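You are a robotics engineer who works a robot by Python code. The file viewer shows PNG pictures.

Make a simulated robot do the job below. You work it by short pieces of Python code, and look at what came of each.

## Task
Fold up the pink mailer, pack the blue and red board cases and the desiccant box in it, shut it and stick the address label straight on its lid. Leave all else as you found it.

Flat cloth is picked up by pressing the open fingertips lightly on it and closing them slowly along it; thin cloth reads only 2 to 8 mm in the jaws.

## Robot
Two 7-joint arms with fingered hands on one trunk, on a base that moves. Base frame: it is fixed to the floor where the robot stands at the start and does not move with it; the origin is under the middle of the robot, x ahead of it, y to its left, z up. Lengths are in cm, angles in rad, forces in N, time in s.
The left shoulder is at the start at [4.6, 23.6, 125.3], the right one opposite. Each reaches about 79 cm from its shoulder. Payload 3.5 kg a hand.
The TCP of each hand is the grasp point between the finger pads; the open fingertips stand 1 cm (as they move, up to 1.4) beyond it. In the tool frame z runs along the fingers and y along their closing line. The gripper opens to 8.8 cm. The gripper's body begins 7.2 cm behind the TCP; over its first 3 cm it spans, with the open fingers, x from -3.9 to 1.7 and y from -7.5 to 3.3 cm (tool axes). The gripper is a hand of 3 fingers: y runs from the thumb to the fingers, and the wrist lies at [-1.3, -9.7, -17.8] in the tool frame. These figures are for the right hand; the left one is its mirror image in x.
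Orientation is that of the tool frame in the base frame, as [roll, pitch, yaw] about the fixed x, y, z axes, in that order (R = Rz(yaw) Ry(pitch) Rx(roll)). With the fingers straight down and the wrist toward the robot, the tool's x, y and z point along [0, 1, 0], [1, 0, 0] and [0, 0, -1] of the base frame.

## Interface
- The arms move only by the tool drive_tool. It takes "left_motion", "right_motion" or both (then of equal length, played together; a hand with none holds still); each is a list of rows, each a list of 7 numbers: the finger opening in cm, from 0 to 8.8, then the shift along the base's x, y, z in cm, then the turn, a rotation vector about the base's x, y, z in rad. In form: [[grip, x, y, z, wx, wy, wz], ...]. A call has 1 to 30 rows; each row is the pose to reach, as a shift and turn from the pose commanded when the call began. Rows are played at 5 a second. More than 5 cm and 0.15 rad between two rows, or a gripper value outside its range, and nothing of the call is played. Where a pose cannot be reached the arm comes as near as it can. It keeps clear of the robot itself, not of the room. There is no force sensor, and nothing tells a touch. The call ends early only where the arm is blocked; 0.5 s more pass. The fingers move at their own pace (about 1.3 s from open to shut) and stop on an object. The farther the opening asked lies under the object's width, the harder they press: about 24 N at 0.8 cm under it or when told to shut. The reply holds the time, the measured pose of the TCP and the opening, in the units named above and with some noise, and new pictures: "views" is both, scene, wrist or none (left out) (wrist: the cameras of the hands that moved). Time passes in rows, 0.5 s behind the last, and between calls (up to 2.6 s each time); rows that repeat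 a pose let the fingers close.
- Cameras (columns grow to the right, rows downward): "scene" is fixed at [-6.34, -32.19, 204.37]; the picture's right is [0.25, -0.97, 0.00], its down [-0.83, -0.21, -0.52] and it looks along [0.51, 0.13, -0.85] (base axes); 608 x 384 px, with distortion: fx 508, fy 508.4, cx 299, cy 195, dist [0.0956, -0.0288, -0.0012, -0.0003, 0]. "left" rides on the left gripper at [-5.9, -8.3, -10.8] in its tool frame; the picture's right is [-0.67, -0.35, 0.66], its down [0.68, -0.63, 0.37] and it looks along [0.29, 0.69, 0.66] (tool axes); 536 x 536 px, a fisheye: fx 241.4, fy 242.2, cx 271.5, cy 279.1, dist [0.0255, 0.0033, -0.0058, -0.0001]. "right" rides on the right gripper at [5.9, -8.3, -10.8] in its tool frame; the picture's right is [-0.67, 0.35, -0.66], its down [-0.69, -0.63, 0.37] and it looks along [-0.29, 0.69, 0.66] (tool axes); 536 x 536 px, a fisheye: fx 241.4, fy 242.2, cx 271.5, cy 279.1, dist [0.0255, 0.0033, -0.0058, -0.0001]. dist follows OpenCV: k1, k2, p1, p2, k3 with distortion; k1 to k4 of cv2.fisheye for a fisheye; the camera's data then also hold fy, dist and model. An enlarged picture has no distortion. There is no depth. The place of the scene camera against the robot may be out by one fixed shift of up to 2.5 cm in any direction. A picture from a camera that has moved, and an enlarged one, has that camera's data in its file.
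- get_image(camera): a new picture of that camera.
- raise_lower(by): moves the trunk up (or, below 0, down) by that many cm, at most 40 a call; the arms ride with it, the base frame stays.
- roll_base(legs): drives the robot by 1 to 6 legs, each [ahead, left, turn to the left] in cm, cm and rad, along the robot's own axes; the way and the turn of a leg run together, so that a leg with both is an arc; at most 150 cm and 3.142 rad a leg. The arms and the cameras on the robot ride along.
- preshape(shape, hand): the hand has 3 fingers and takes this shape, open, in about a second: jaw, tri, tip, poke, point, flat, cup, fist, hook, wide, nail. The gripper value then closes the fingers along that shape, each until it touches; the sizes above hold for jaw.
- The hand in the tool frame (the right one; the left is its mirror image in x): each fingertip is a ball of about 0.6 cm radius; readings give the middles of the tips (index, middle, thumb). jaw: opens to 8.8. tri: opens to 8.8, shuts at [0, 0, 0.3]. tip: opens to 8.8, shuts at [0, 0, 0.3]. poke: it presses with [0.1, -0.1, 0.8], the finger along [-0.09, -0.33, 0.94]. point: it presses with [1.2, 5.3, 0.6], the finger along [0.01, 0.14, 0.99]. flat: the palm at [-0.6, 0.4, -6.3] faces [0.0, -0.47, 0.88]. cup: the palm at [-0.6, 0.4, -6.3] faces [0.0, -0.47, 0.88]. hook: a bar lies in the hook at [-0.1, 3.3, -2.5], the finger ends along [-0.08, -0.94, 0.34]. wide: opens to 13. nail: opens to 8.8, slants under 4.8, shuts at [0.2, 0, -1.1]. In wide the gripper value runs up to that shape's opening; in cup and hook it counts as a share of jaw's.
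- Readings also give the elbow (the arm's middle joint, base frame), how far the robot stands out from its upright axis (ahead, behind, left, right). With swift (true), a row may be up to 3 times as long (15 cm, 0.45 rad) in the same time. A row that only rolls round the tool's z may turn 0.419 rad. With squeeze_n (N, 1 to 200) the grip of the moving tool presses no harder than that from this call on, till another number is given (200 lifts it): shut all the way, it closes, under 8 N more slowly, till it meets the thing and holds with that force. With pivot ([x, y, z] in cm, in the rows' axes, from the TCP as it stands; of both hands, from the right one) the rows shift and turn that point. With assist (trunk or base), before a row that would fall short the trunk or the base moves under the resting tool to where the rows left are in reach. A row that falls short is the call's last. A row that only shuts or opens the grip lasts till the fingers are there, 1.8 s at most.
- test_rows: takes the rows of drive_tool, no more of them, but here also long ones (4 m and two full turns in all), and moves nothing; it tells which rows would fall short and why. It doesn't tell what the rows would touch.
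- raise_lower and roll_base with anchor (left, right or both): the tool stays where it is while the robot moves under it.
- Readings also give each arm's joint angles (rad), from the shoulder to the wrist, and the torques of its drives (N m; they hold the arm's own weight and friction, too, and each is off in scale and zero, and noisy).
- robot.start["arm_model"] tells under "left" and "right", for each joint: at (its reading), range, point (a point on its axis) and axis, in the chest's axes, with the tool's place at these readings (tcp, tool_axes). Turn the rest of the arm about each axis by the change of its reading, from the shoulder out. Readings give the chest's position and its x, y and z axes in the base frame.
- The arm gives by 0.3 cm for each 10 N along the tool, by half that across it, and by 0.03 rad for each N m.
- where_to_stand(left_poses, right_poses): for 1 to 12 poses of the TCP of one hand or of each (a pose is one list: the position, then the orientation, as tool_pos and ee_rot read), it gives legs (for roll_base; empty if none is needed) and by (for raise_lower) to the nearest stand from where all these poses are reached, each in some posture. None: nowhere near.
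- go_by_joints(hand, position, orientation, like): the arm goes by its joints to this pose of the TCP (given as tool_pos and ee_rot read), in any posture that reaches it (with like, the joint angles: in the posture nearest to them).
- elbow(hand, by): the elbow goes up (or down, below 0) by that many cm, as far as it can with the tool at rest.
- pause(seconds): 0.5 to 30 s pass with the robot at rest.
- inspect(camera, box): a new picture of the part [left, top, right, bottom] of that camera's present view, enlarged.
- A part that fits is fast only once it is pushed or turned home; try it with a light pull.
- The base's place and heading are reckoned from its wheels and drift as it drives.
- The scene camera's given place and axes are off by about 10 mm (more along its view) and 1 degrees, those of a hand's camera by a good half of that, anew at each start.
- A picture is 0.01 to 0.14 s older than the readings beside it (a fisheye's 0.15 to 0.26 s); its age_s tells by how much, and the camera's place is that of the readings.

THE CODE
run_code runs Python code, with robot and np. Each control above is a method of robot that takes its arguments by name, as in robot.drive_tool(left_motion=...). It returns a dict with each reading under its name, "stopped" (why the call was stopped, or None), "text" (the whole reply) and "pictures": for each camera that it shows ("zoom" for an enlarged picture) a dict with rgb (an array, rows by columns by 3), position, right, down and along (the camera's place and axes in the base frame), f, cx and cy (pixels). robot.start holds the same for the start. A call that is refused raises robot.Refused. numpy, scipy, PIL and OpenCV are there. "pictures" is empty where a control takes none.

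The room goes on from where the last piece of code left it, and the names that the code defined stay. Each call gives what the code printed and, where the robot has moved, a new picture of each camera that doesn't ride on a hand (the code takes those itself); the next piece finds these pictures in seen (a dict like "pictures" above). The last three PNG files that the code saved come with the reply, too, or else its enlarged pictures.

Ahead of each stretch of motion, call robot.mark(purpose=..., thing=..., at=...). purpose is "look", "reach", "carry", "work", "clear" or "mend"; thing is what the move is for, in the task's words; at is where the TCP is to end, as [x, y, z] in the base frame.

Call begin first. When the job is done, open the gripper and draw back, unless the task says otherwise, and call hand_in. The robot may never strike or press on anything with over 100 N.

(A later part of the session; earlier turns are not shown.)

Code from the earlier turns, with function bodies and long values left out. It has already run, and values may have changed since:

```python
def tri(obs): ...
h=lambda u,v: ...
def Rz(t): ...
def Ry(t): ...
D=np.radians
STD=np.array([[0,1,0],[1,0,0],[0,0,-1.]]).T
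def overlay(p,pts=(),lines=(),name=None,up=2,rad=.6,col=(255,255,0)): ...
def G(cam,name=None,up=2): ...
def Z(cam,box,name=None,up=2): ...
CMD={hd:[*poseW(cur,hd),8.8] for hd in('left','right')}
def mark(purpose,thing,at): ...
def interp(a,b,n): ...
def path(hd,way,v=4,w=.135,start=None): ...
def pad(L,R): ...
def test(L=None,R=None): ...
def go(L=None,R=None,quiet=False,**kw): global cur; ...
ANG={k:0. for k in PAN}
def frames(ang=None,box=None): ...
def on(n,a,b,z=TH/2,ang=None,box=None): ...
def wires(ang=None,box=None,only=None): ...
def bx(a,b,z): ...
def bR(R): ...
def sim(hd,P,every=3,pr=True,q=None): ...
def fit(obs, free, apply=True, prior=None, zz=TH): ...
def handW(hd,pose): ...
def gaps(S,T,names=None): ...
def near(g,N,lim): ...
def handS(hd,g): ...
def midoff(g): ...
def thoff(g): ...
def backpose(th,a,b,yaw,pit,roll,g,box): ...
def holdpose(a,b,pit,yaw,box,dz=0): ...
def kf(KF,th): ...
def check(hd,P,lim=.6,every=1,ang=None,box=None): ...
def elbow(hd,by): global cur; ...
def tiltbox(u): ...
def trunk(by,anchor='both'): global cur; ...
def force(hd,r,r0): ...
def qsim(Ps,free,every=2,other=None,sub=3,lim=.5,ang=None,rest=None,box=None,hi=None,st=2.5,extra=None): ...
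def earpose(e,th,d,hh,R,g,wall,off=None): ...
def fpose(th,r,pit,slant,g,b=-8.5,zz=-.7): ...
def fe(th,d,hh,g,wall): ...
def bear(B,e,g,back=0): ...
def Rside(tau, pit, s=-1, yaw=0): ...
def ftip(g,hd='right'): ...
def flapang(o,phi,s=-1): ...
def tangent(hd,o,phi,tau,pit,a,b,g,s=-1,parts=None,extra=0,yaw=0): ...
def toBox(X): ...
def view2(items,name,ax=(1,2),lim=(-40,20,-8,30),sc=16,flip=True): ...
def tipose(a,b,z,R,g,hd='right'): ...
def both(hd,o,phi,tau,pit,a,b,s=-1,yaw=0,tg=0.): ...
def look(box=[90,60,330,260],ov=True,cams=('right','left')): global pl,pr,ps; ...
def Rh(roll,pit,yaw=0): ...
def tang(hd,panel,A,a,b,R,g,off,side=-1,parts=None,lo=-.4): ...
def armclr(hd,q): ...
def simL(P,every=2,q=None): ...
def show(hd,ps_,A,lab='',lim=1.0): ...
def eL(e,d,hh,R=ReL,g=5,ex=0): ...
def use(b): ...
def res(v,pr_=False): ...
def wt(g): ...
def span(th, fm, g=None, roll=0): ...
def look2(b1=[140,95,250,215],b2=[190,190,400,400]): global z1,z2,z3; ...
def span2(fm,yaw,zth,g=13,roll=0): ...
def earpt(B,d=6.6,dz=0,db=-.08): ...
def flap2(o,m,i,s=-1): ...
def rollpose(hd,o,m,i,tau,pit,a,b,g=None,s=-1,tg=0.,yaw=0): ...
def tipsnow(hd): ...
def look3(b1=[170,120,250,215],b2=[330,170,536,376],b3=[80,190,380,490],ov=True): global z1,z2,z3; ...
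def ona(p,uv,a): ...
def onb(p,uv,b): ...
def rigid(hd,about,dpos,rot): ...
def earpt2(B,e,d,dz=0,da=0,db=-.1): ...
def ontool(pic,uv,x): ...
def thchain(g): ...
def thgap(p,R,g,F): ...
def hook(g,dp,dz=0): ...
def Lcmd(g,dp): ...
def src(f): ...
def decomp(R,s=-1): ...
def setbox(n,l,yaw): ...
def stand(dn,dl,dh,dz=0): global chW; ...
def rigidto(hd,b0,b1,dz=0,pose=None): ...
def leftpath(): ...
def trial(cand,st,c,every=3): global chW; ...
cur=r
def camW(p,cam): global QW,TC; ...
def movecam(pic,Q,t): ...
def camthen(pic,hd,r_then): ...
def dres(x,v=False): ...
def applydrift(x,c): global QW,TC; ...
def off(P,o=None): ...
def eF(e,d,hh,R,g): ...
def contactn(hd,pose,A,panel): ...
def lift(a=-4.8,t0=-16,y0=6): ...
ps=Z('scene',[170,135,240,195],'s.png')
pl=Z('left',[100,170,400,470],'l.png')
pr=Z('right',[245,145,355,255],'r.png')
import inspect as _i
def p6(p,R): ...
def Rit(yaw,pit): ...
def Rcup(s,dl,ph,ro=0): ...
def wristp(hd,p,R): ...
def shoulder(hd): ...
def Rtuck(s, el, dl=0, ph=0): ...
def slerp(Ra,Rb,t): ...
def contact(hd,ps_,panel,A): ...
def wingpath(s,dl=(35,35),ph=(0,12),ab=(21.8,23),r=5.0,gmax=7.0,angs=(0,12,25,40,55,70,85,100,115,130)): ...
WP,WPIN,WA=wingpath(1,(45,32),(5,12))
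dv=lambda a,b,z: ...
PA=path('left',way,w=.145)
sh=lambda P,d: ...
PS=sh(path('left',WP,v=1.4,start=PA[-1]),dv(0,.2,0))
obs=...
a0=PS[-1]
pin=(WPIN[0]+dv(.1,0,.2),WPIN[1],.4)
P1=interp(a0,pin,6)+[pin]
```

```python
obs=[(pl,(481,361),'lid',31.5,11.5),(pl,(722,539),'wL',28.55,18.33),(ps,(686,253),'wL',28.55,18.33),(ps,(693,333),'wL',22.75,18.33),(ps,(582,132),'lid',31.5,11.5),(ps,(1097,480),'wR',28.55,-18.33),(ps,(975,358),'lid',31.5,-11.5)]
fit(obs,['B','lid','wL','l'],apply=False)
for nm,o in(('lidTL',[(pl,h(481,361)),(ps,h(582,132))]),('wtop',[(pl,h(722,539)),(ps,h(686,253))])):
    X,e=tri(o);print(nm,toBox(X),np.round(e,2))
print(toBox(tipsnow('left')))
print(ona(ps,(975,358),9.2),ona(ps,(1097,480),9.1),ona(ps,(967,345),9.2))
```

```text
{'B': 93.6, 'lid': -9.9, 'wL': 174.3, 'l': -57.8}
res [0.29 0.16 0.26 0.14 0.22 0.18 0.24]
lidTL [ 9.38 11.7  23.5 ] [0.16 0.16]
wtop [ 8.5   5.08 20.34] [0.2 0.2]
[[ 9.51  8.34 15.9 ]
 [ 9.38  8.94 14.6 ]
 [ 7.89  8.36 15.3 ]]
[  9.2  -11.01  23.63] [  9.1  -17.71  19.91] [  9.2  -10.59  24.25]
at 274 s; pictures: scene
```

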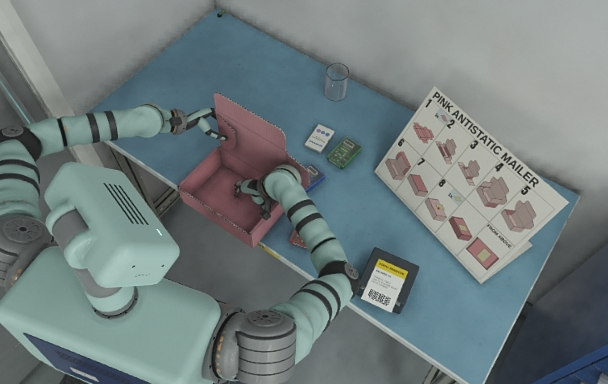

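```python
setbox(5.23,-57.8,.5);ANG.update(B=86.5,lid=0,wL=90,tuck=0,wR=0)
def signed(hd,ps_,panel,A=None):
    T=frames(A);S,N=handW(hd,ps_);X=(S[:,:3]-T[panel][1])@T[panel][0];return gaps(S,T,[panel])[panel],X,N
def tuckfork(tau,g,bth=-8.8,rth=1.0,clr=0.):
    for tw in np.arange(45,0,-.5):
        R=bR(Ry(D(90-ANG['B']-ANG['lid'])))@bR(np.eye(3)).T@Rside(tau,0,-1)@Rz(D(tw))
        if (R[:,1]@bR(np.eye(3))[:,0])<0: R=R@Rz(D(-2*tw))
        p=on('tuck',31.5+rth,bth,.1+.7+clr,{'tuck':0})-R@thoff(g)
        for k in range(3):
            gp,X,N=signed('right',(p,R,g),'tuck',{'tuck':0});m=N=='thumb'
            p=p+frames({'tuck':0})['tuck'][0][:,2]*(clr-gp[m].min())
        gp,X,N=signed('right',(p,R,g),'tuck',{'tuck':0});m=np.isin(N,['index','middle'])
        if gp[m].min()<=clr: break
    i=np.where(m)[0][gp[m].argmin()];j=np.where(N=='thumb')[0][gp[N=='thumb'].argmin()]
    return (p,R,g),tw,(N[i],X[i].round(1)),X[j].round(1),X[N=='index'][-1].round(1)
def rotabout(ps_,panel,A0,A1):
    R0,t0=frames(A0)[panel];R1,t1=frames(A1)[panel];Q=R1@R0.T
    return (Q@(ps_[0]-t0)+t1,Q@ps_[1],ps_[2])
for tau in (35,45,55):
  for g in (4.5,6):
    x,tw,fi,th,it=tuckfork(tau,g)
    print(tau,g,'tw',tw,fi,'thumb',th,'indextip',it,'TCP',toBox(x[0]).round(1))
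    for t in (0,50,95):
        y=rotabout(x,'tuck',{'tuck':0},{'tuck':t});S,N=handW('right',y);print('     ',t,near(gaps(S,frames({'tuck':t})),N,.6),'d %.1f'%np.linalg.norm(wristp('right',*y[:2])-shoulder('right')),toBox(wristp('right',*y[:2])).round())
```

```text
35 4.5 tw 25.0 (np.str_('index'), array([39. , -6.1, -0.7])) thumb [ 36.1 -11.4   1.3] indextip [35.5 -4.4 -0.8] TCP [10.  -6.8 26. ]
      0 tuck/thenar -0.2 d 44.1 [  8. -25.  35.]
      50 tuck/thenar -0.2 d 37.0 [ -1. -25.  30.]
      95 lid/thumb 0.1 tuck/thenar -0.2 d 39.0 [ -2. -25.  20.]
35 6 tw 23.5 (np.str_('index'), array([38.7, -4.6, -0.7])) thumb [ 36.5 -11.    1.3] indextip [36.3 -3.2 -0.9] TCP [ 9.9 -6.2 26.4]
      0 tuck/thenar -0.4 d 44.3 [  8. -24.  36.]
      50 tuck/thenar -0.4 d 36.9 [ -1. -24.  30.]
      95 lid/thumb 0.1 tuck/thenar -0.4 d 38.8 [ -3. -24.  20.]
45 4.5 tw 22.5 (np.str_('index'), array([38.6, -6.4, -0.7])) thumb [ 34.5 -11.3   1.1] indextip [36.3 -4.9 -0.8] TCP [10.1 -7.  26.4]
      0 lid/thumb 0.6 tuck/index -0.0 d 44.2 [  8. -26.  32.]
      50 lid/thumb 0.6 tuck/index -0.0 d 39.1 [  2. -26.  28.]
      95 lid/thumb 0.2 tuck/index -0.0 d 40.7 [  1. -26.  21.]
45 6 tw 20.5 (np.str_('index'), array([39. , -5.2, -0.6])) thumb [ 35.5 -11.3   1.2] indextip [37.3 -3.9 -0.8] TCP [ 9.9 -6.5 26.9]
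      0 tuck/index -0.0 d 44.4 [  8. -26.  33.]
      50 tuck/index -0.0 d 38.9 [  1. -26.  28.]
      95 lid/thumb 0.1 tuck/index -0.0 d 40.4 [  0. -26.  21.]
55 4.5 tw 21.0 (np.str_('index'), array([38.9, -7.5, -0.6])) thumb [ 33.5 -11.2   1.1] indextip [37.  -5.6 -0.7] TCP [10.1 -7.4 26.7]
      0 lid/thumb 0.5 tuck/index -0.0 d 44.5 [  8. -27.  29.]
      50 lid/thumb 0.5 tuck/index -0.0 d 41.6 [  4. -27.  26.]
      95 lid/thumb 0.2 tuck/index -0.0 d 43.1 [  4. -27.  21.]
55 6 tw 18.0 (np.str_('index'), array([38.9, -5.5, -0.6])) thumb [ 34.5 -11.4   1.1] indextip [38.2 -4.7 -0.6] TCP [10.  -7.  27.3]
      0 tuck/index -0.0 d 44.8 [  8. -27.  30.]
      50 tuck/index -0.0 d 41.4 [  4. -27.  27.]
      95 lid/thumb 0.1 tuck/index -0.0 d 42.6 [  3. -27.  22.]
at 274 s; pictures: none, as the robot has not moved
```

```python
FK,tw,fi,th,it=tuckfork(47,4.5,bth=-8.7,rth=.9);print(tw,fi,th,it)
FKo,two,*_=tuckfork(47,4.5,bth=-8.7,rth=.9,clr=.55);print(two)
pre=(FKo[0]-FKo[1][:,2]*5.5,FKo[1],4.5)
print(toBox(pre[0]))
p,R,g=CMD['right'];pb=toBox(p)
wayR=[(bx(1.2,-3.9,4),R,7,1.8),(bx(-.5,-5.,11.5),slerp(R,pre[1],.12),5,3.),(bx(1,-9.5,23),slerp(R,pre[1],.55),4.5,3.8),(bx(5.5,-11.5,30.5),slerp(R,pre[1],.9),4.5,3.2),(pre[0],pre[1],4.5,2.5)]
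PRt=path('right',wayR,w=.145);print(len(PRt))
check('right',PRt,.9);qs=sim('right',PRt,3)
Pin=interp(pre,FKo,4)+[FK];Pf=[rotabout(FK,'tuck',{'tuck':0},{'tuck':t}) for t in np.arange(8,101,8)]
sim('right',Pin+Pf,3,q=qs[-1])
# left: release, then to the pin
RL=Rh(0,0,0);RL=bR(Rz(D(-8))@STD)
rel=interp(WPIN,PS[-1],3)
rel=[(x[0],x[1],g_) for x,g_ in zip(rel,(3,5.5,7.))]
back=path('left',[(PS[-1][0]+dv(-.6,2.2,0),PS[-1][1],7.,1.2),(PS[-1][0]+dv(-1.5,5.5,.2),PS[-1][1],7.,1.7)],start=rel[-1])
PINL=(bx(.8,1.5,.45),RL,8.8)
wayL=[(bx(-3.5,15.5,14.5),slerp(PS[-1][1],RL,.35),6.,3.),(bx(-4.5,9.5,13),slerp(PS[-1][1],RL,.7),7.,3.),(bx(-.5,3.,10),RL,8.8,3.),(bx(.8,1.5,3),RL,8.8,2.5),(bx(.8,1.5,1.2),RL,8.8,1.),(PINL[0],RL,8.8,.4)]
PLt=path('left',wayL,w=.145,start=back[-1]);print(len(rel),len(back),len(PLt))
check('left',back[-2:]+PLt,.9);simL(rel+back+PLt,3)
```

```text
22.5 (np.str_('index'), array([39. , -6.9, -0.7])) [ 34.3 -11.3   1.1] [36.3 -4.9 -0.8]
34.5
[ 10.25 -11.24  29.89]
15
   right 0 base/thumb 0.5 table/thumb 0.7
   right 13 tuck/middle 0.2 
  2 [ 0.91  0.47 -0.84  1.49  1.52 -1.26 -0.1 ] err 0.0 0.00 elb [ -4. -97.  20.] wr [  8. -72.  22.]
  5 [ 0.92  0.59 -0.78  1.74  1.58 -1.3   0.14] err 0.0 0.00 elb [  -3. -101.   22.] wr [  6. -74.  28.]
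  8 [ 0.84  0.75 -0.57  1.93  1.65 -1.18  0.3 ] err 0.0 0.00 elb [  -5. -106.   23.] wr [  6. -82.  33.]
  11 [ 0.78  0.81 -0.37  1.96  1.67 -1.03  0.44] err 0.0 0.00 elb [  -5. -109.   24.] wr [  7. -87.  37.]
  14 [ 0.79  0.73 -0.29  1.78  1.67 -0.93  0.38] err 0.0 0.00 elb [  -5. -107.   23.] wr [ 12. -88.  36.]
  2 [ 0.78  0.65 -0.35  1.75  1.57 -0.88  0.36] err 0.0 0.00 elb [  -5. -105.   21.] wr [ 11. -85.  33.]
  5 [ 0.77  0.59 -0.34  1.69  1.74 -0.85 -0.16] err 0.0 0.00 elb [  -6. -103.   20.] wr [ 12. -84.  31.]
  8 [ 0.66  0.52 -0.29  1.81  1.65 -0.77 -0.58] err 0.0 0.00 elb [  -8. -103.   17.] wr [  9. -84.  30.]
  11 [ 0.55  0.43 -0.25  1.85  1.72 -0.74 -1.16] err 0.0 0.00 elb [ -11. -102.   14.] wr [  7. -84.  27.]
  14 [ 0.47  0.31 -0.18  1.82  1.91 -0.84 -1.81] err 0.0 0.00 elb [ -15. -100.   12.] wr [  7. -84.  23.]
  16 [ 0.44  0.23 -0.13  1.76  2.04 -0.98 -2.2 ] err 0.0 0.00 elb [-16. -98.  11.] wr [  7. -84.  21.]
3 5 17
   left 0 wL/thumb 0.9 
   left 16 base/index 0.1 table/index 0.3
   left 17 base/index -0.3 table/index -0.1
   left 18 base/index -0.6 table/index -0.4
  2 [ 1.06  1.   -1.15  1.5   2.07 -0.31  0.58] err 0.0 elb [-25. -25.  31.] wr [  1. -35.  24.] handle 15.0 post 21.2 maxl -25.3
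  5 [ 0.97  1.03 -1.01  1.47  2.18 -0.42  0.47] err 0.0 elb [-27. -24.  30.] wr [  0. -31.  24.] handle 14.2 post 19.8 maxl -24.5
  8 [ 0.94  1.15 -1.02  1.59  2.15 -0.44  0.46] err 0.0 elb [-30. -23.  31.] wr [ -3. -30.  25.] handle 13.1 post 18.8 maxl -22.7
  11 [ 1.09  1.43 -1.32  1.95  1.62 -0.31  0.85] err 0.0 elb [-34. -21.  38.] wr [-10. -31.  27.] handle 14.7 post 21.2 maxl -20.5
  14 [ 1.21  1.27 -1.35  2.13  1.07 -0.8   1.47] err 0.0 elb [-29. -22.  37.] wr [ -9. -42.  29.] handle 16.1 post 23.8 maxl -22.1
  17 [ 1.36  0.89 -1.45  1.96  1.07 -1.21  1.57] err 0.0 elb [-19. -29.  35.] wr [ -5. -52.  28.] handle 16.3 post 22.6 maxl -28.7
  20 [ 1.25  0.75 -1.49  1.78  0.9  -1.12  1.56] err 0.0 elb [-18. -31.  30.] wr [ -3. -54.  21.] handle 18.6 post 24.5 maxl -31.2
  23 [ 1.21  0.72 -1.5   1.74  0.84 -1.09  1.55] err 0.0 elb [-19. -32.  29.] wr [ -3. -54.  19.] handle 19.1 post 25.0 maxl -31.6
  24 [ 1.2   0.71 -1.5   1.73  0.84 -1.08  1.55] err 0.0 elb [-19. -32.  29.] wr [ -3. -54.  18.] handle 19.2 post 25.1 maxl -31.7
at 274 s; pictures: none, as the robot has not moved
```

```python
wayR[3]=(bx(4.5,-12,31.3),slerp(CMD['right'][1],pre[1],.9),4.5,3.3);wayR[4]=(pre[0]+dv(0,-.3,.5),pre[1],4.5,2.5)
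PRt=path('right',wayR,w=.145);check('right',PRt[3:],.9)
a0=(pin[0],pin[1],2.2)
Lall=[a0]+[(x[0],x[1],g_) for x,g_ in zip(interp(pin,PS[-1],3),(4,5.7,7.))]+back+PLt
Rall=[tuple(CMD['right'])]*7+PRt
def mutual(L,R):
    L,R=pad(L,R);o=[]
    for a,b in zip(L,R):
        A,_=handW('left',a);B,_=handW('right',b);o.append((np.linalg.norm(A[:,None,:3]-B[None,:,:3],axis=2)-A[:,None,3]-B[None,:,3]).min())
    return np.round(o,1)
print(mutual(Lall,Rall))
if test(L=off(Lall),R=Rall):
    mark('reach','pink mailer (floor and tuck flap)',PRt[-1][0])
    go(L=off(Lall),R=Rall,squeeze_n=25)
    look(box=[130,85,310,225])
```

```text
[11.  11.  11.  11.1 12.  12.9 13.9 14.3 14.9 14.6 14.8 15.4 15.8 15.  14.6 14.4 13.8 13.8 14.2 17.2 18.3 19.2 20.4 20.7 20.9 21. ]
test 26 ['every row is in reach']
  msg ["left joints allow a turn about the tool's z of: [0.524, -1.745]", "right joints allow a turn about the tool's z of: [2.618, -1.745]"]
t 283.5
  left W [  6.24 -56.33   1.15] err [ 0.42 -0.21  0.78] [-0.1 -1.3  0.2] open 8.14 elb [-19. -31.  29.] 
     q [1.173, 0.728, -1.456, 1.756, 0.813, -1.11, 1.552] tq [6.96, 3.13, -0.08, -0.49, 0.74, -0.07, 0.02]
  right W [ 15.83 -69.51  30.34] err [ 0.25 -0.26 -0.05] [-0.2 -0.   0.2] open 4.46 elb [  -5. -107.   23.] 
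     q [0.794, 0.726, -0.272, 1.785, 1.674, -0.96, 0.393] tq [10.33, 7.43, 5.03, 2.31, 0.17, 0.52, -0.12]
at 285 s; pictures: scene, r.png, s.png, l.png
```

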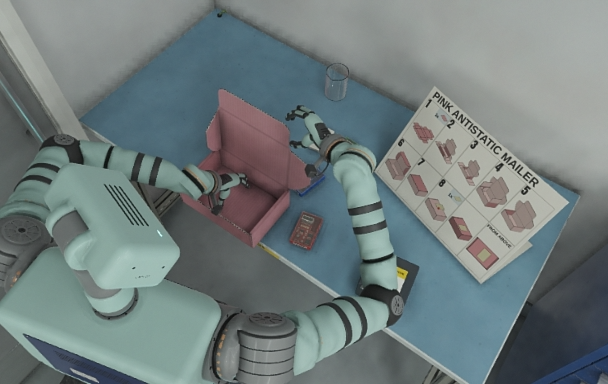

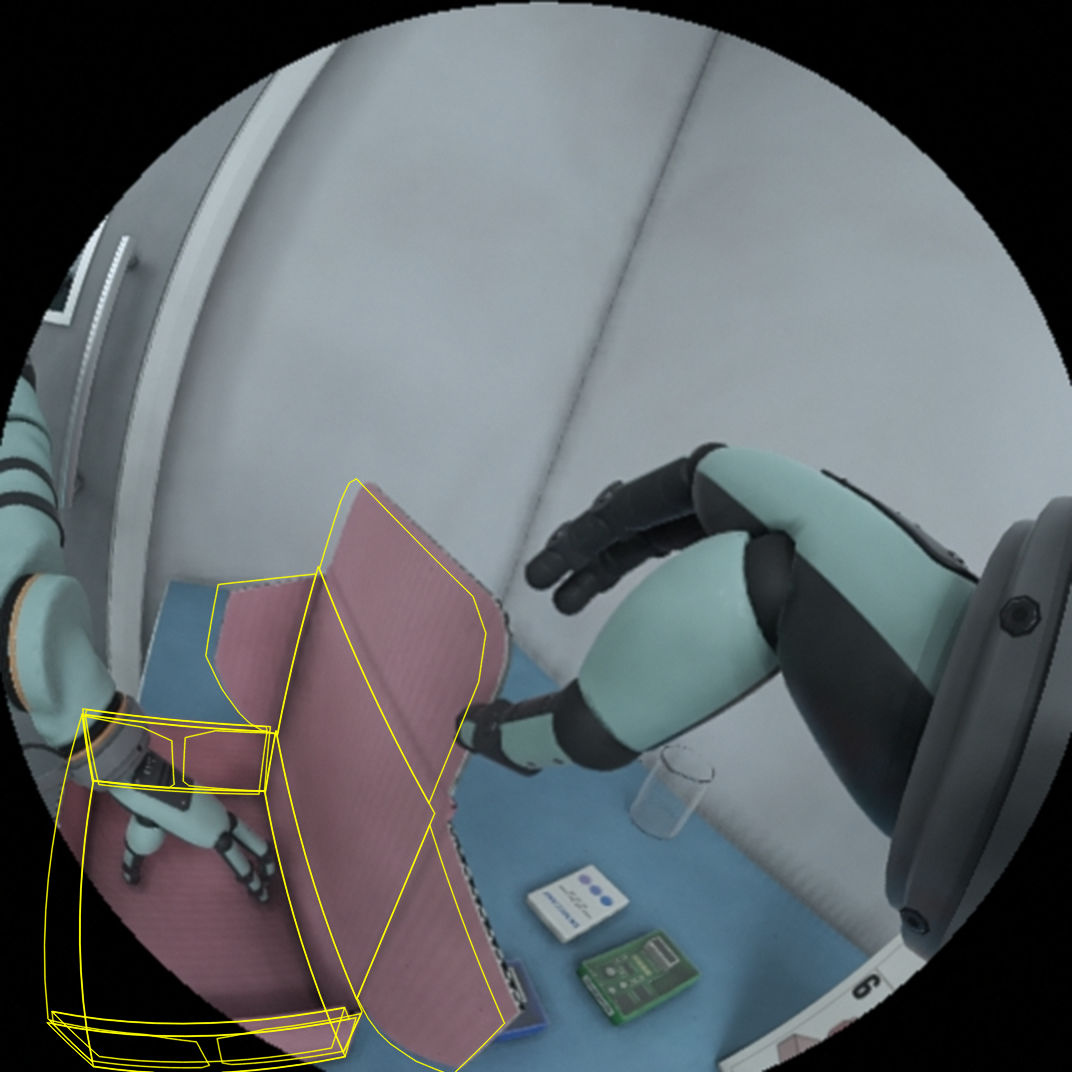

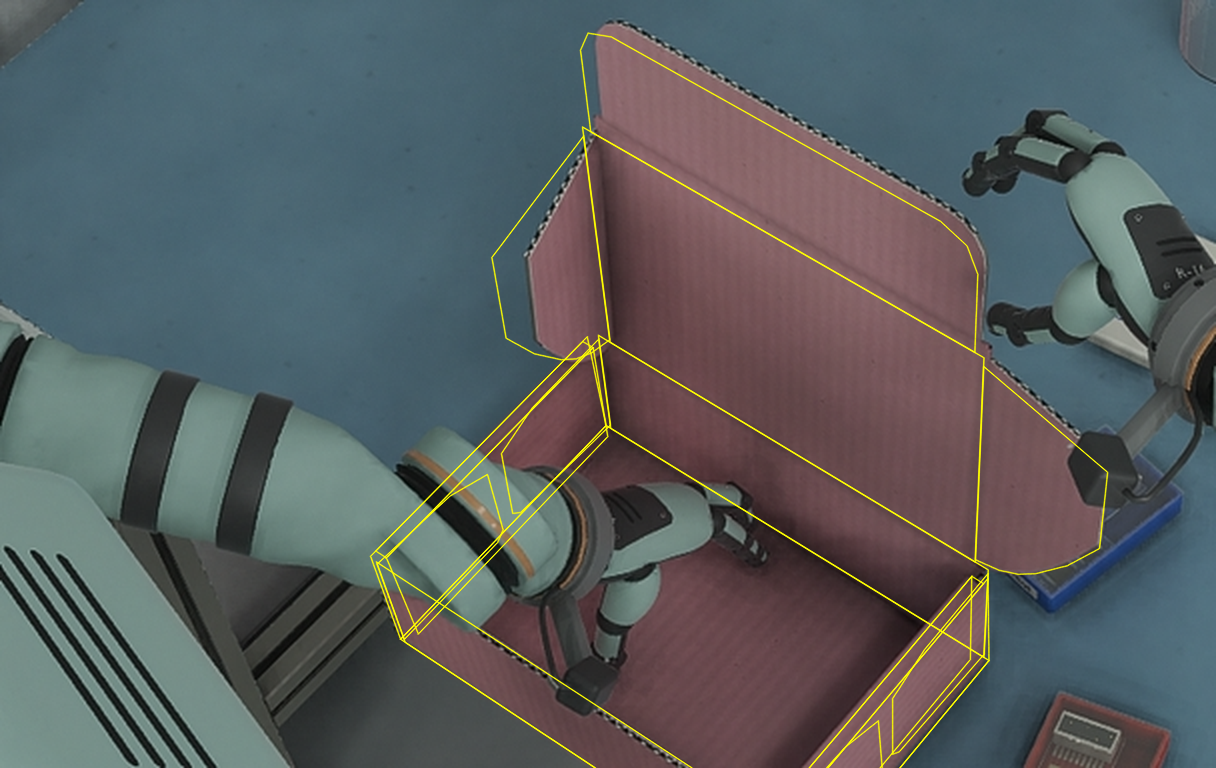

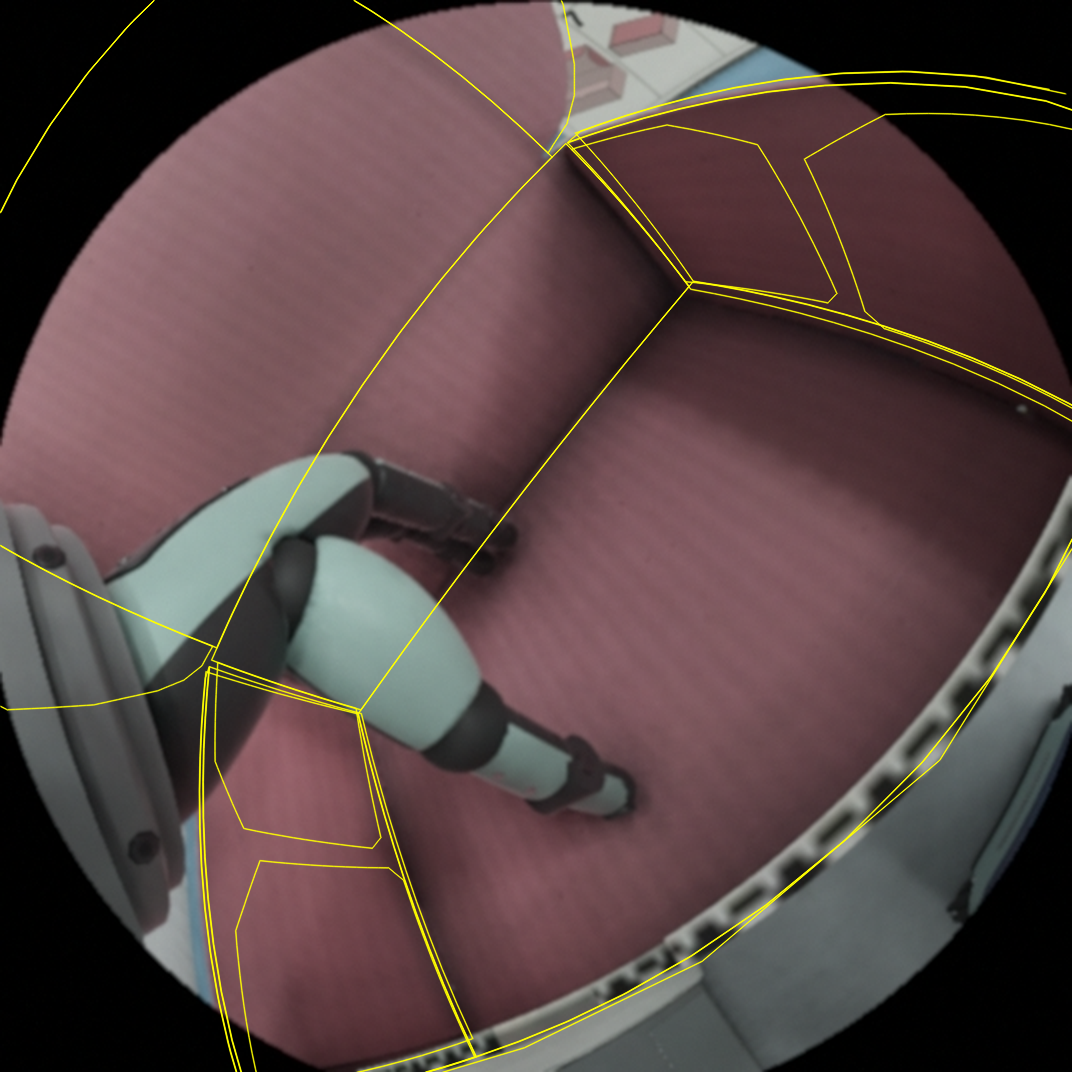

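```python
obs=[(ps,(597,119),'lid',31.5,11.4),(ps,(989,346),'lid',31.5,-11.4),(ps,(526,256),'wL',28.55,18.25),(ps,(536,342),'wL',22.75,18.25),
     (pr,(322,571),'lid',31.5,11.4),(pr,(455,808),'lid',31.5,-11.4),(pr,(229,594),'wL',28.55,18.25),(pr,(215,662),'wL',22.75,18.25),(pr,(521,1011),'wR',28.55,-18.25)]
fit(obs,['B','wL','l'],apply=False)
fit(obs,['lid','wL','l','yaw'],apply=False)
for nm,o in(('lidTL',[(pr,h(322,571)),(ps,h(597,119))]),('lidTR',[(pr,h(455,808)),(ps,h(989,346))]),('wtop',[(pr,h(229,594)),(ps,h(526,256))])):
    X,e=tri(o);print(nm,toBox(X),np.round(e,2))
pz=Z('right',[190,230,310,430],'a.png');overlay(pz,lines=wires(),name='a.png')
pit=Z('right',[240,415,370,530],'b.png')
psi=Z('scene',[280,190,350,260],'c.png')
```

```text
{'B': 84.6, 'wL': 100.5, 'l': -57.8}
res [0.17 0.1  0.01 0.14 0.4  0.2  0.15 0.16 0.18]
{'lid': -3.0, 'wL': 101.6, 'l': -57.9, 'yaw': 0.9}
res [0.23 0.14 0.06 0.04 0.36 0.1  0.19 0.23 0.08]
lidTL [10.13 11.22 23.27] [0.25 0.25]
lidTR [ 10.46 -11.27  23.22] [0.11 0.11]
wtop [ 3.49 10.2  20.87] [0.06 0.06]
at 286 s; pictures: a.png, b.png, c.png
```

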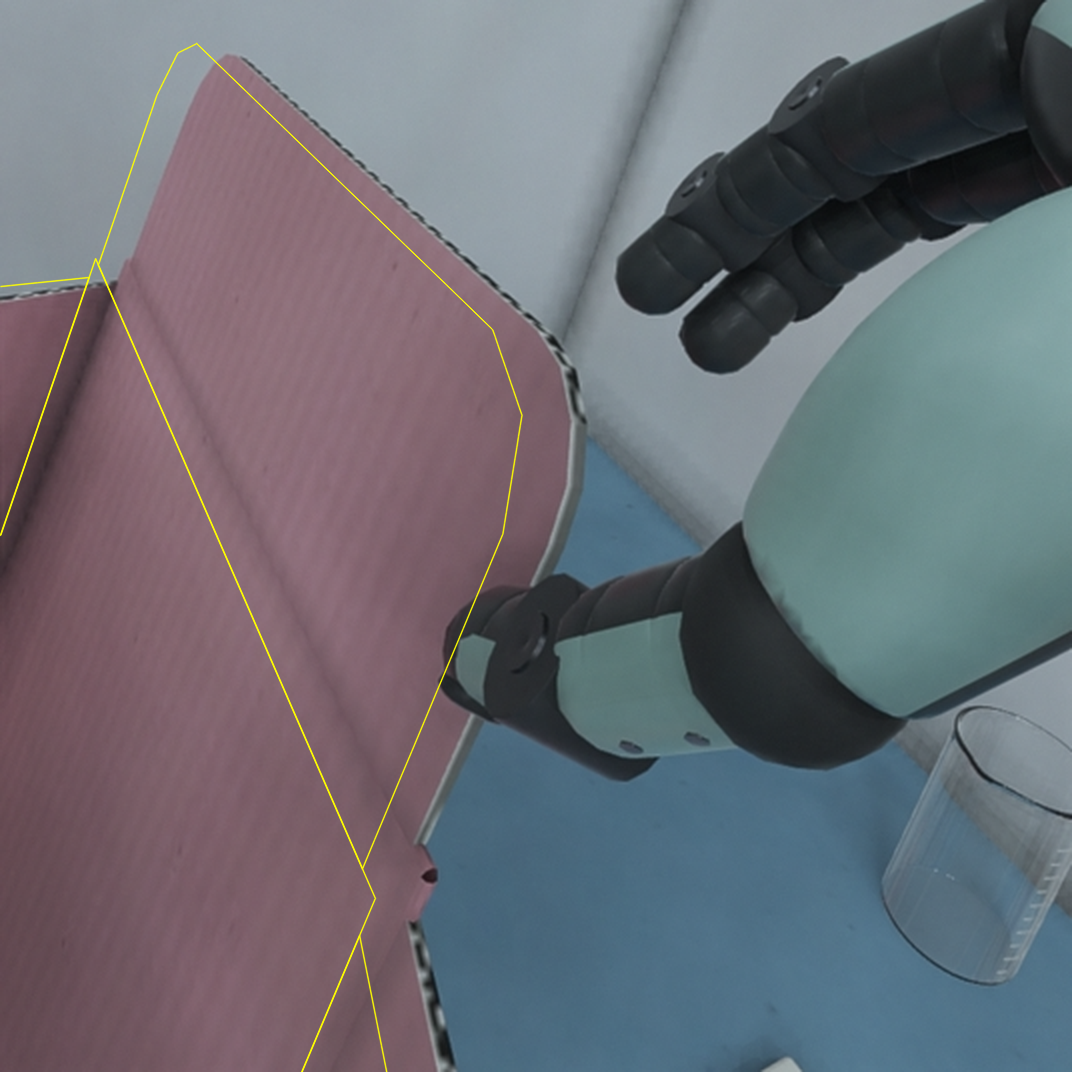

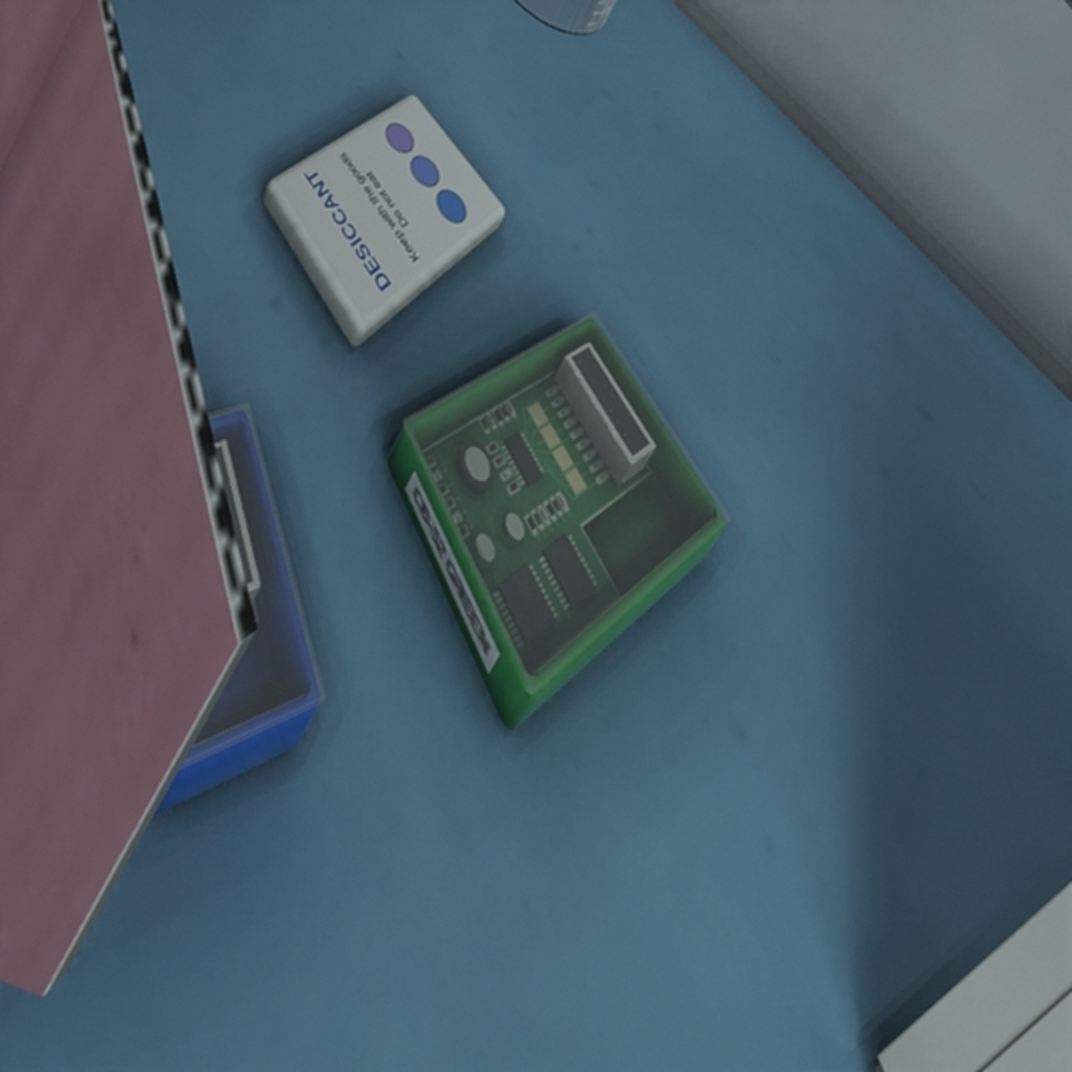

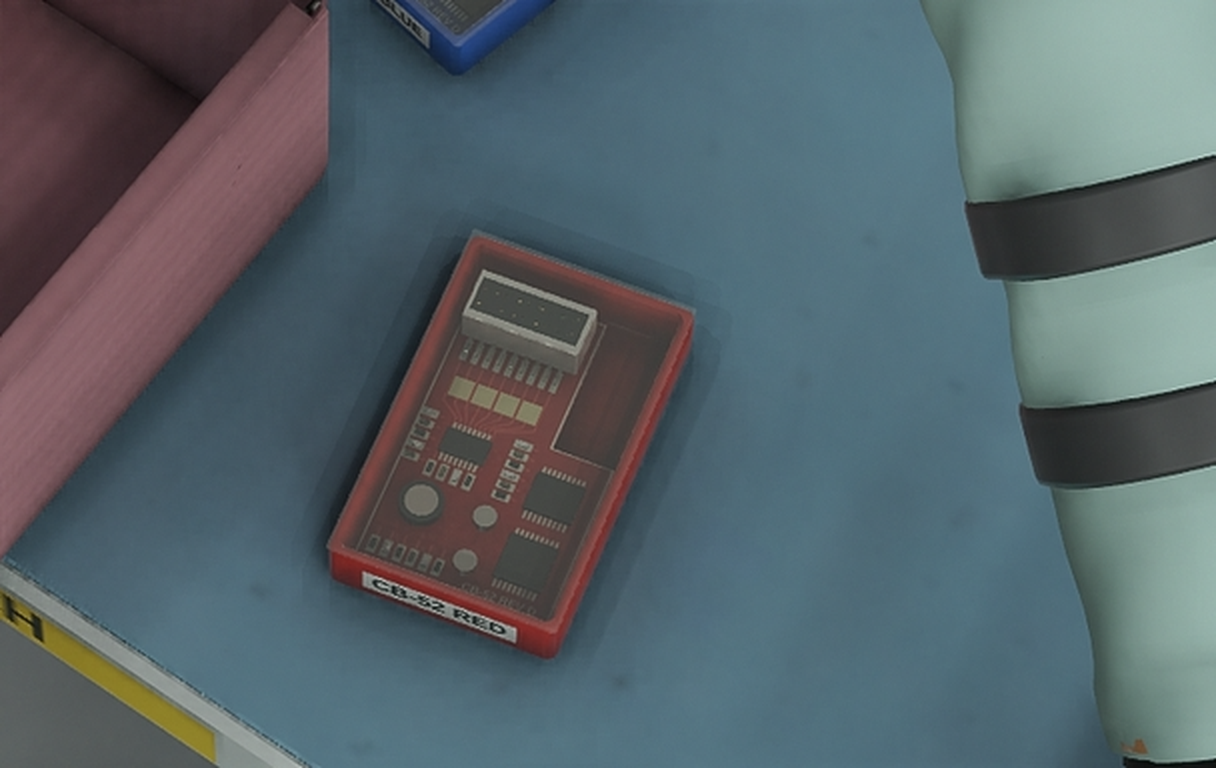

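```python
setbox(5.23,-57.85,.6);ANG.update(B=84.7,lid=0,wL=101)
OFFR=np.array([.2,-.2,0.])
FK,tw,fi,th,it=tuckfork(47,4.5,bth=-8.6,rth=.9)
FKo,two,*_=tuckfork(47,4.5,bth=-8.6,rth=.9,clr=.55)
c0=(CMD['right'][0]+OFFR,CMD['right'][1],4.5)
pre2=(FKo[0]-FKo[1][:,2]*4.2,FKo[1],4.5)
Pin=interp(c0,pre2,2)+interp(pre2,FKo,3)+interp(FKo,FK,2)
check('right',Pin,.5)
ts=[5,11,18,26,34,42,50]
Pf=[rotabout(FK,'tuck',{'tuck':0},{'tuck':t}) for t in ts]
if test(R=off(Pin+Pf,OFFR)):
    mark('work','pink mailer (tuck flap)',Pf[-1][0])
    r0=cur
    go(R=off(Pin+Pf,OFFR))
    print(force('right',cur,r0),force('left',cur,r0))
    ANG['tuck']=50
    look(box=[130,85,310,225])
```

```text
right 4 tuck/thenar 0.4 
   right 5 tuck/index 0.3 
   right 6 tuck/index -0.0 
test 14 ['every row is in reach']
  msg ["right joints allow a turn about the tool's z of: [0.873, -5.934]"]
t 289.1
  left W [  6.2  -56.29   1.12] err [ 0.39 -0.17  0.75] [-0.2 -1.3  0.2] open 8.08 elb [-19. -32.  28.] 
     q [1.175, 0.728, -1.456, 1.756, 0.817, -1.108, 1.55] tq [7.49, 3.56, 0.73, -1.03, 0.51, -0.21, 0.08]
  right W [ 13.56 -64.64  25.82] err [ 0.06 -0.15  0.18] [ 0.2  0.4 -0.2] open 4.46 elb [ -10. -102.   14.] 
     q [0.599, 0.419, -0.227, 1.822, 1.667, -0.794, -0.946] tq [8.31, 5.06, 3.42, 2.38, -0.32, -0.11, -0.57]
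[ 2.72 -2.86  3.32] [-1.81 -0.37 -0.3 ]
at 291 s; pictures: scene, r.png, s.png, l.png
```

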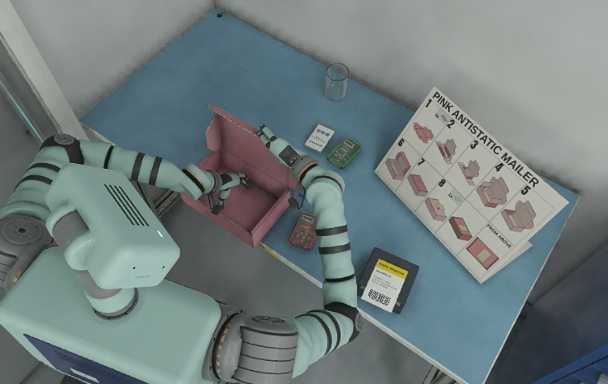

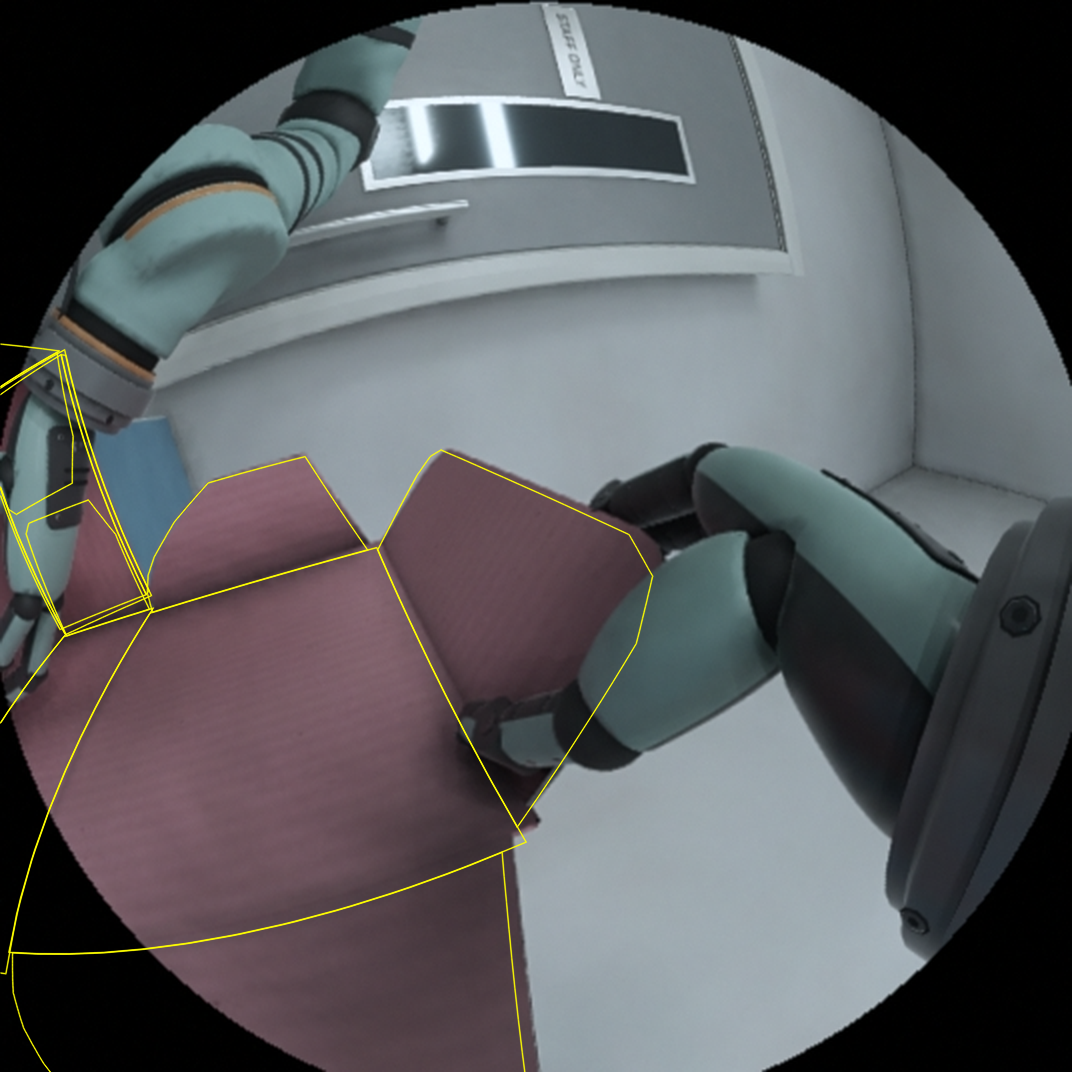

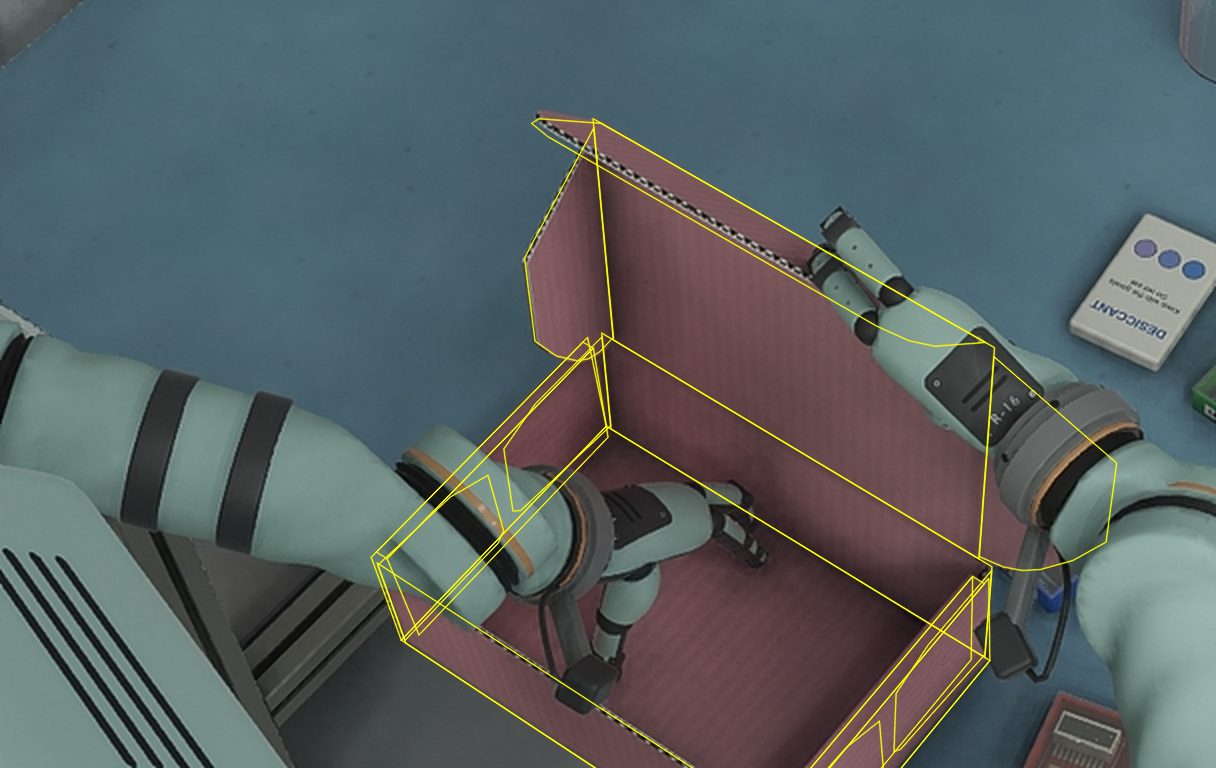

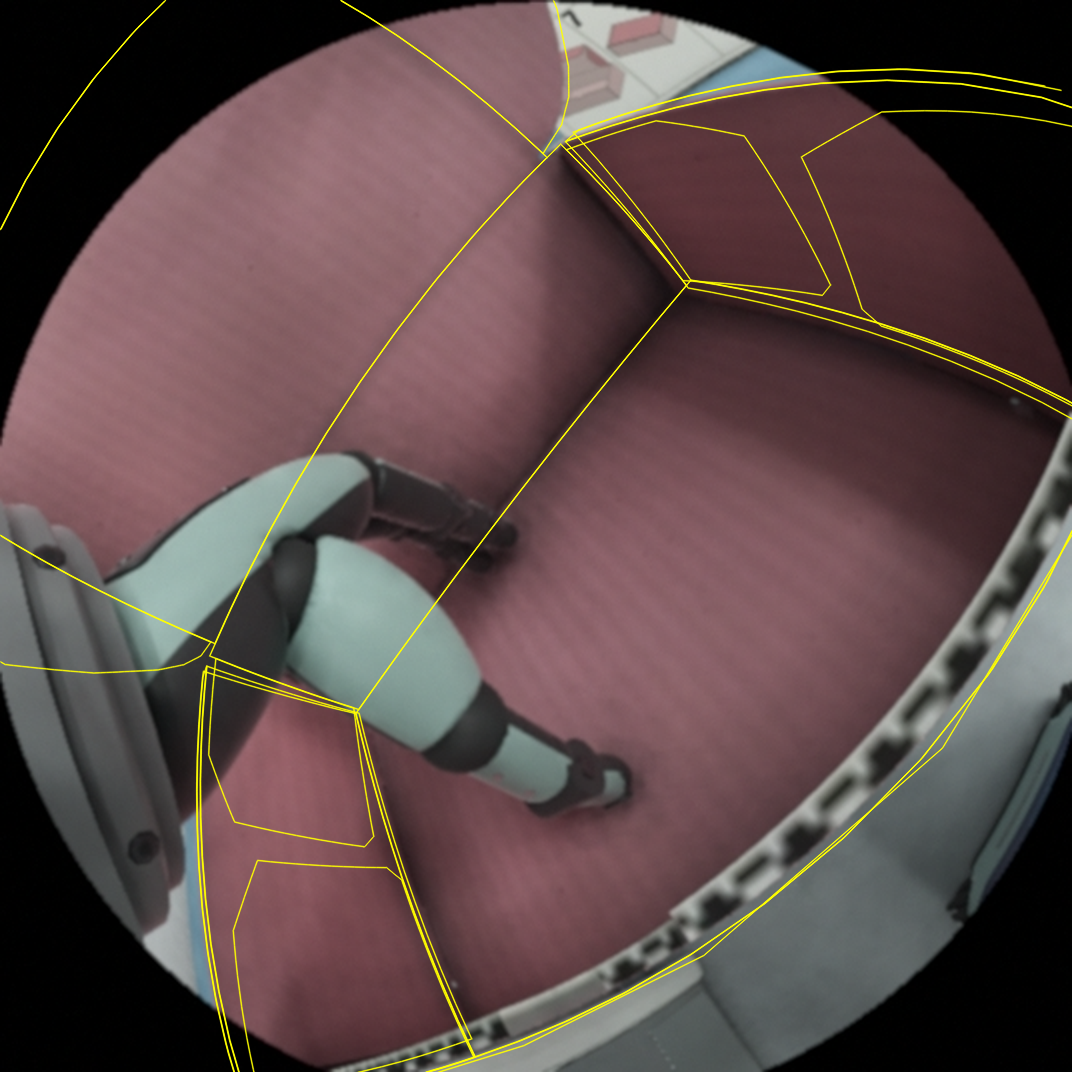

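```python
Pf2=[rotabout(FK,'tuck',{'tuck':0},{'tuck':t}) for t in (58,66,74,82,90,96,100)]
Pb=[]
for t,u in zip((92,84,76,69,62,56),(0,.1,.3,.5,.8,1.)):
    x=(FK[0]+(FKo[0]-FK[0])*u,slerp(FK[1],FKo[1],u),4.5);Pb.append(rotabout(x,'tuck',{'tuck':0},{'tuck':t}))
e=Pb[-1];Pw=interp(e,(e[0]-e[1][:,2]*6,e[1],4.5),3)
check('right',Pw,.6,1,{'tuck':55})
P=Pf2+Pb+Pw
sim('right',P,2)
if test(R=off(P,OFFR)):
    mark('work','pink mailer (tuck flap)',Pf2[-1][0])
    go(R=off(Pf2,OFFR),quiet=True)
    pk=Z('scene',[130,85,310,225]);overlay(pk,lines=wires({'tuck':100}) if 'ang' in _i.signature(wires).parameters else [],name='k.png')
    mark('clear','pink mailer (tuck flap)',Pw[-1][0])
    go(R=off(Pb+Pw,OFFR))
    ANG['tuck']=55
    pr=G('right');ps=Z('scene',[130,85,310,225]);overlay(pr,lines=wires(),name='r.png');overlay(ps,lines=wires(),name='s.png')
```

```text
1 [ 0.53  0.35 -0.19  1.81  1.79 -0.82 -1.4 ] err 0.0 0.00 elb [ -13. -100.   13.] wr [  8. -84.  25.]
  3 [ 0.48  0.27 -0.15  1.78  1.92 -0.9  -1.82] err 0.0 0.00 elb [-15. -99.  12.] wr [  7. -84.  23.]
  5 [ 0.46  0.2  -0.1   1.72  2.03 -1.01 -2.16] err 0.0 0.00 elb [-16. -97.  11.] wr [  8. -84.  21.]
  7 [ 0.46  0.22 -0.12  1.74  2.   -0.98 -2.07] err 0.0 0.00 elb [-15. -98.  11.] wr [  7. -84.  22.]
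  9 [ 0.48  0.29 -0.17  1.79  1.88 -0.82 -1.66] err 0.0 0.00 elb [-14. -99.  12.] wr [  7. -84.  23.]
  11 [ 0.51  0.35 -0.22  1.83  1.69 -0.67 -1.2 ] err 0.0 0.00 elb [ -13. -101.   13.] wr [  7. -84.  25.]
  13 [ 0.49  0.42 -0.22  1.92  1.56 -0.64 -0.89] err 0.0 0.00 elb [ -13. -103.   13.] wr [  5. -85.  26.]
  15 [ 0.43  0.49 -0.17  2.05  1.54 -0.66 -0.77] err 0.0 0.00 elb [ -14. -106.   13.] wr [  3. -88.  28.]
test 16 ['every row is in reach']
  msg ["right joints allow a turn about the tool's z of: [1.047, -5.585]"]
Traceback (most recent call last):
  File "code216", line 15, in <module>
    go(R=off(Pb+Pw,OFFR))
    ~~^^^^^^^^^^^^^^^^^^^
  File "code21", line 61, in go
    r=robot.drive_tool(views='none',**k);cur=r;LOG.append(r)
Refused: row 2 steps farther than a row can; nothing moved
at 296 s; pictures: scene, k.png
```

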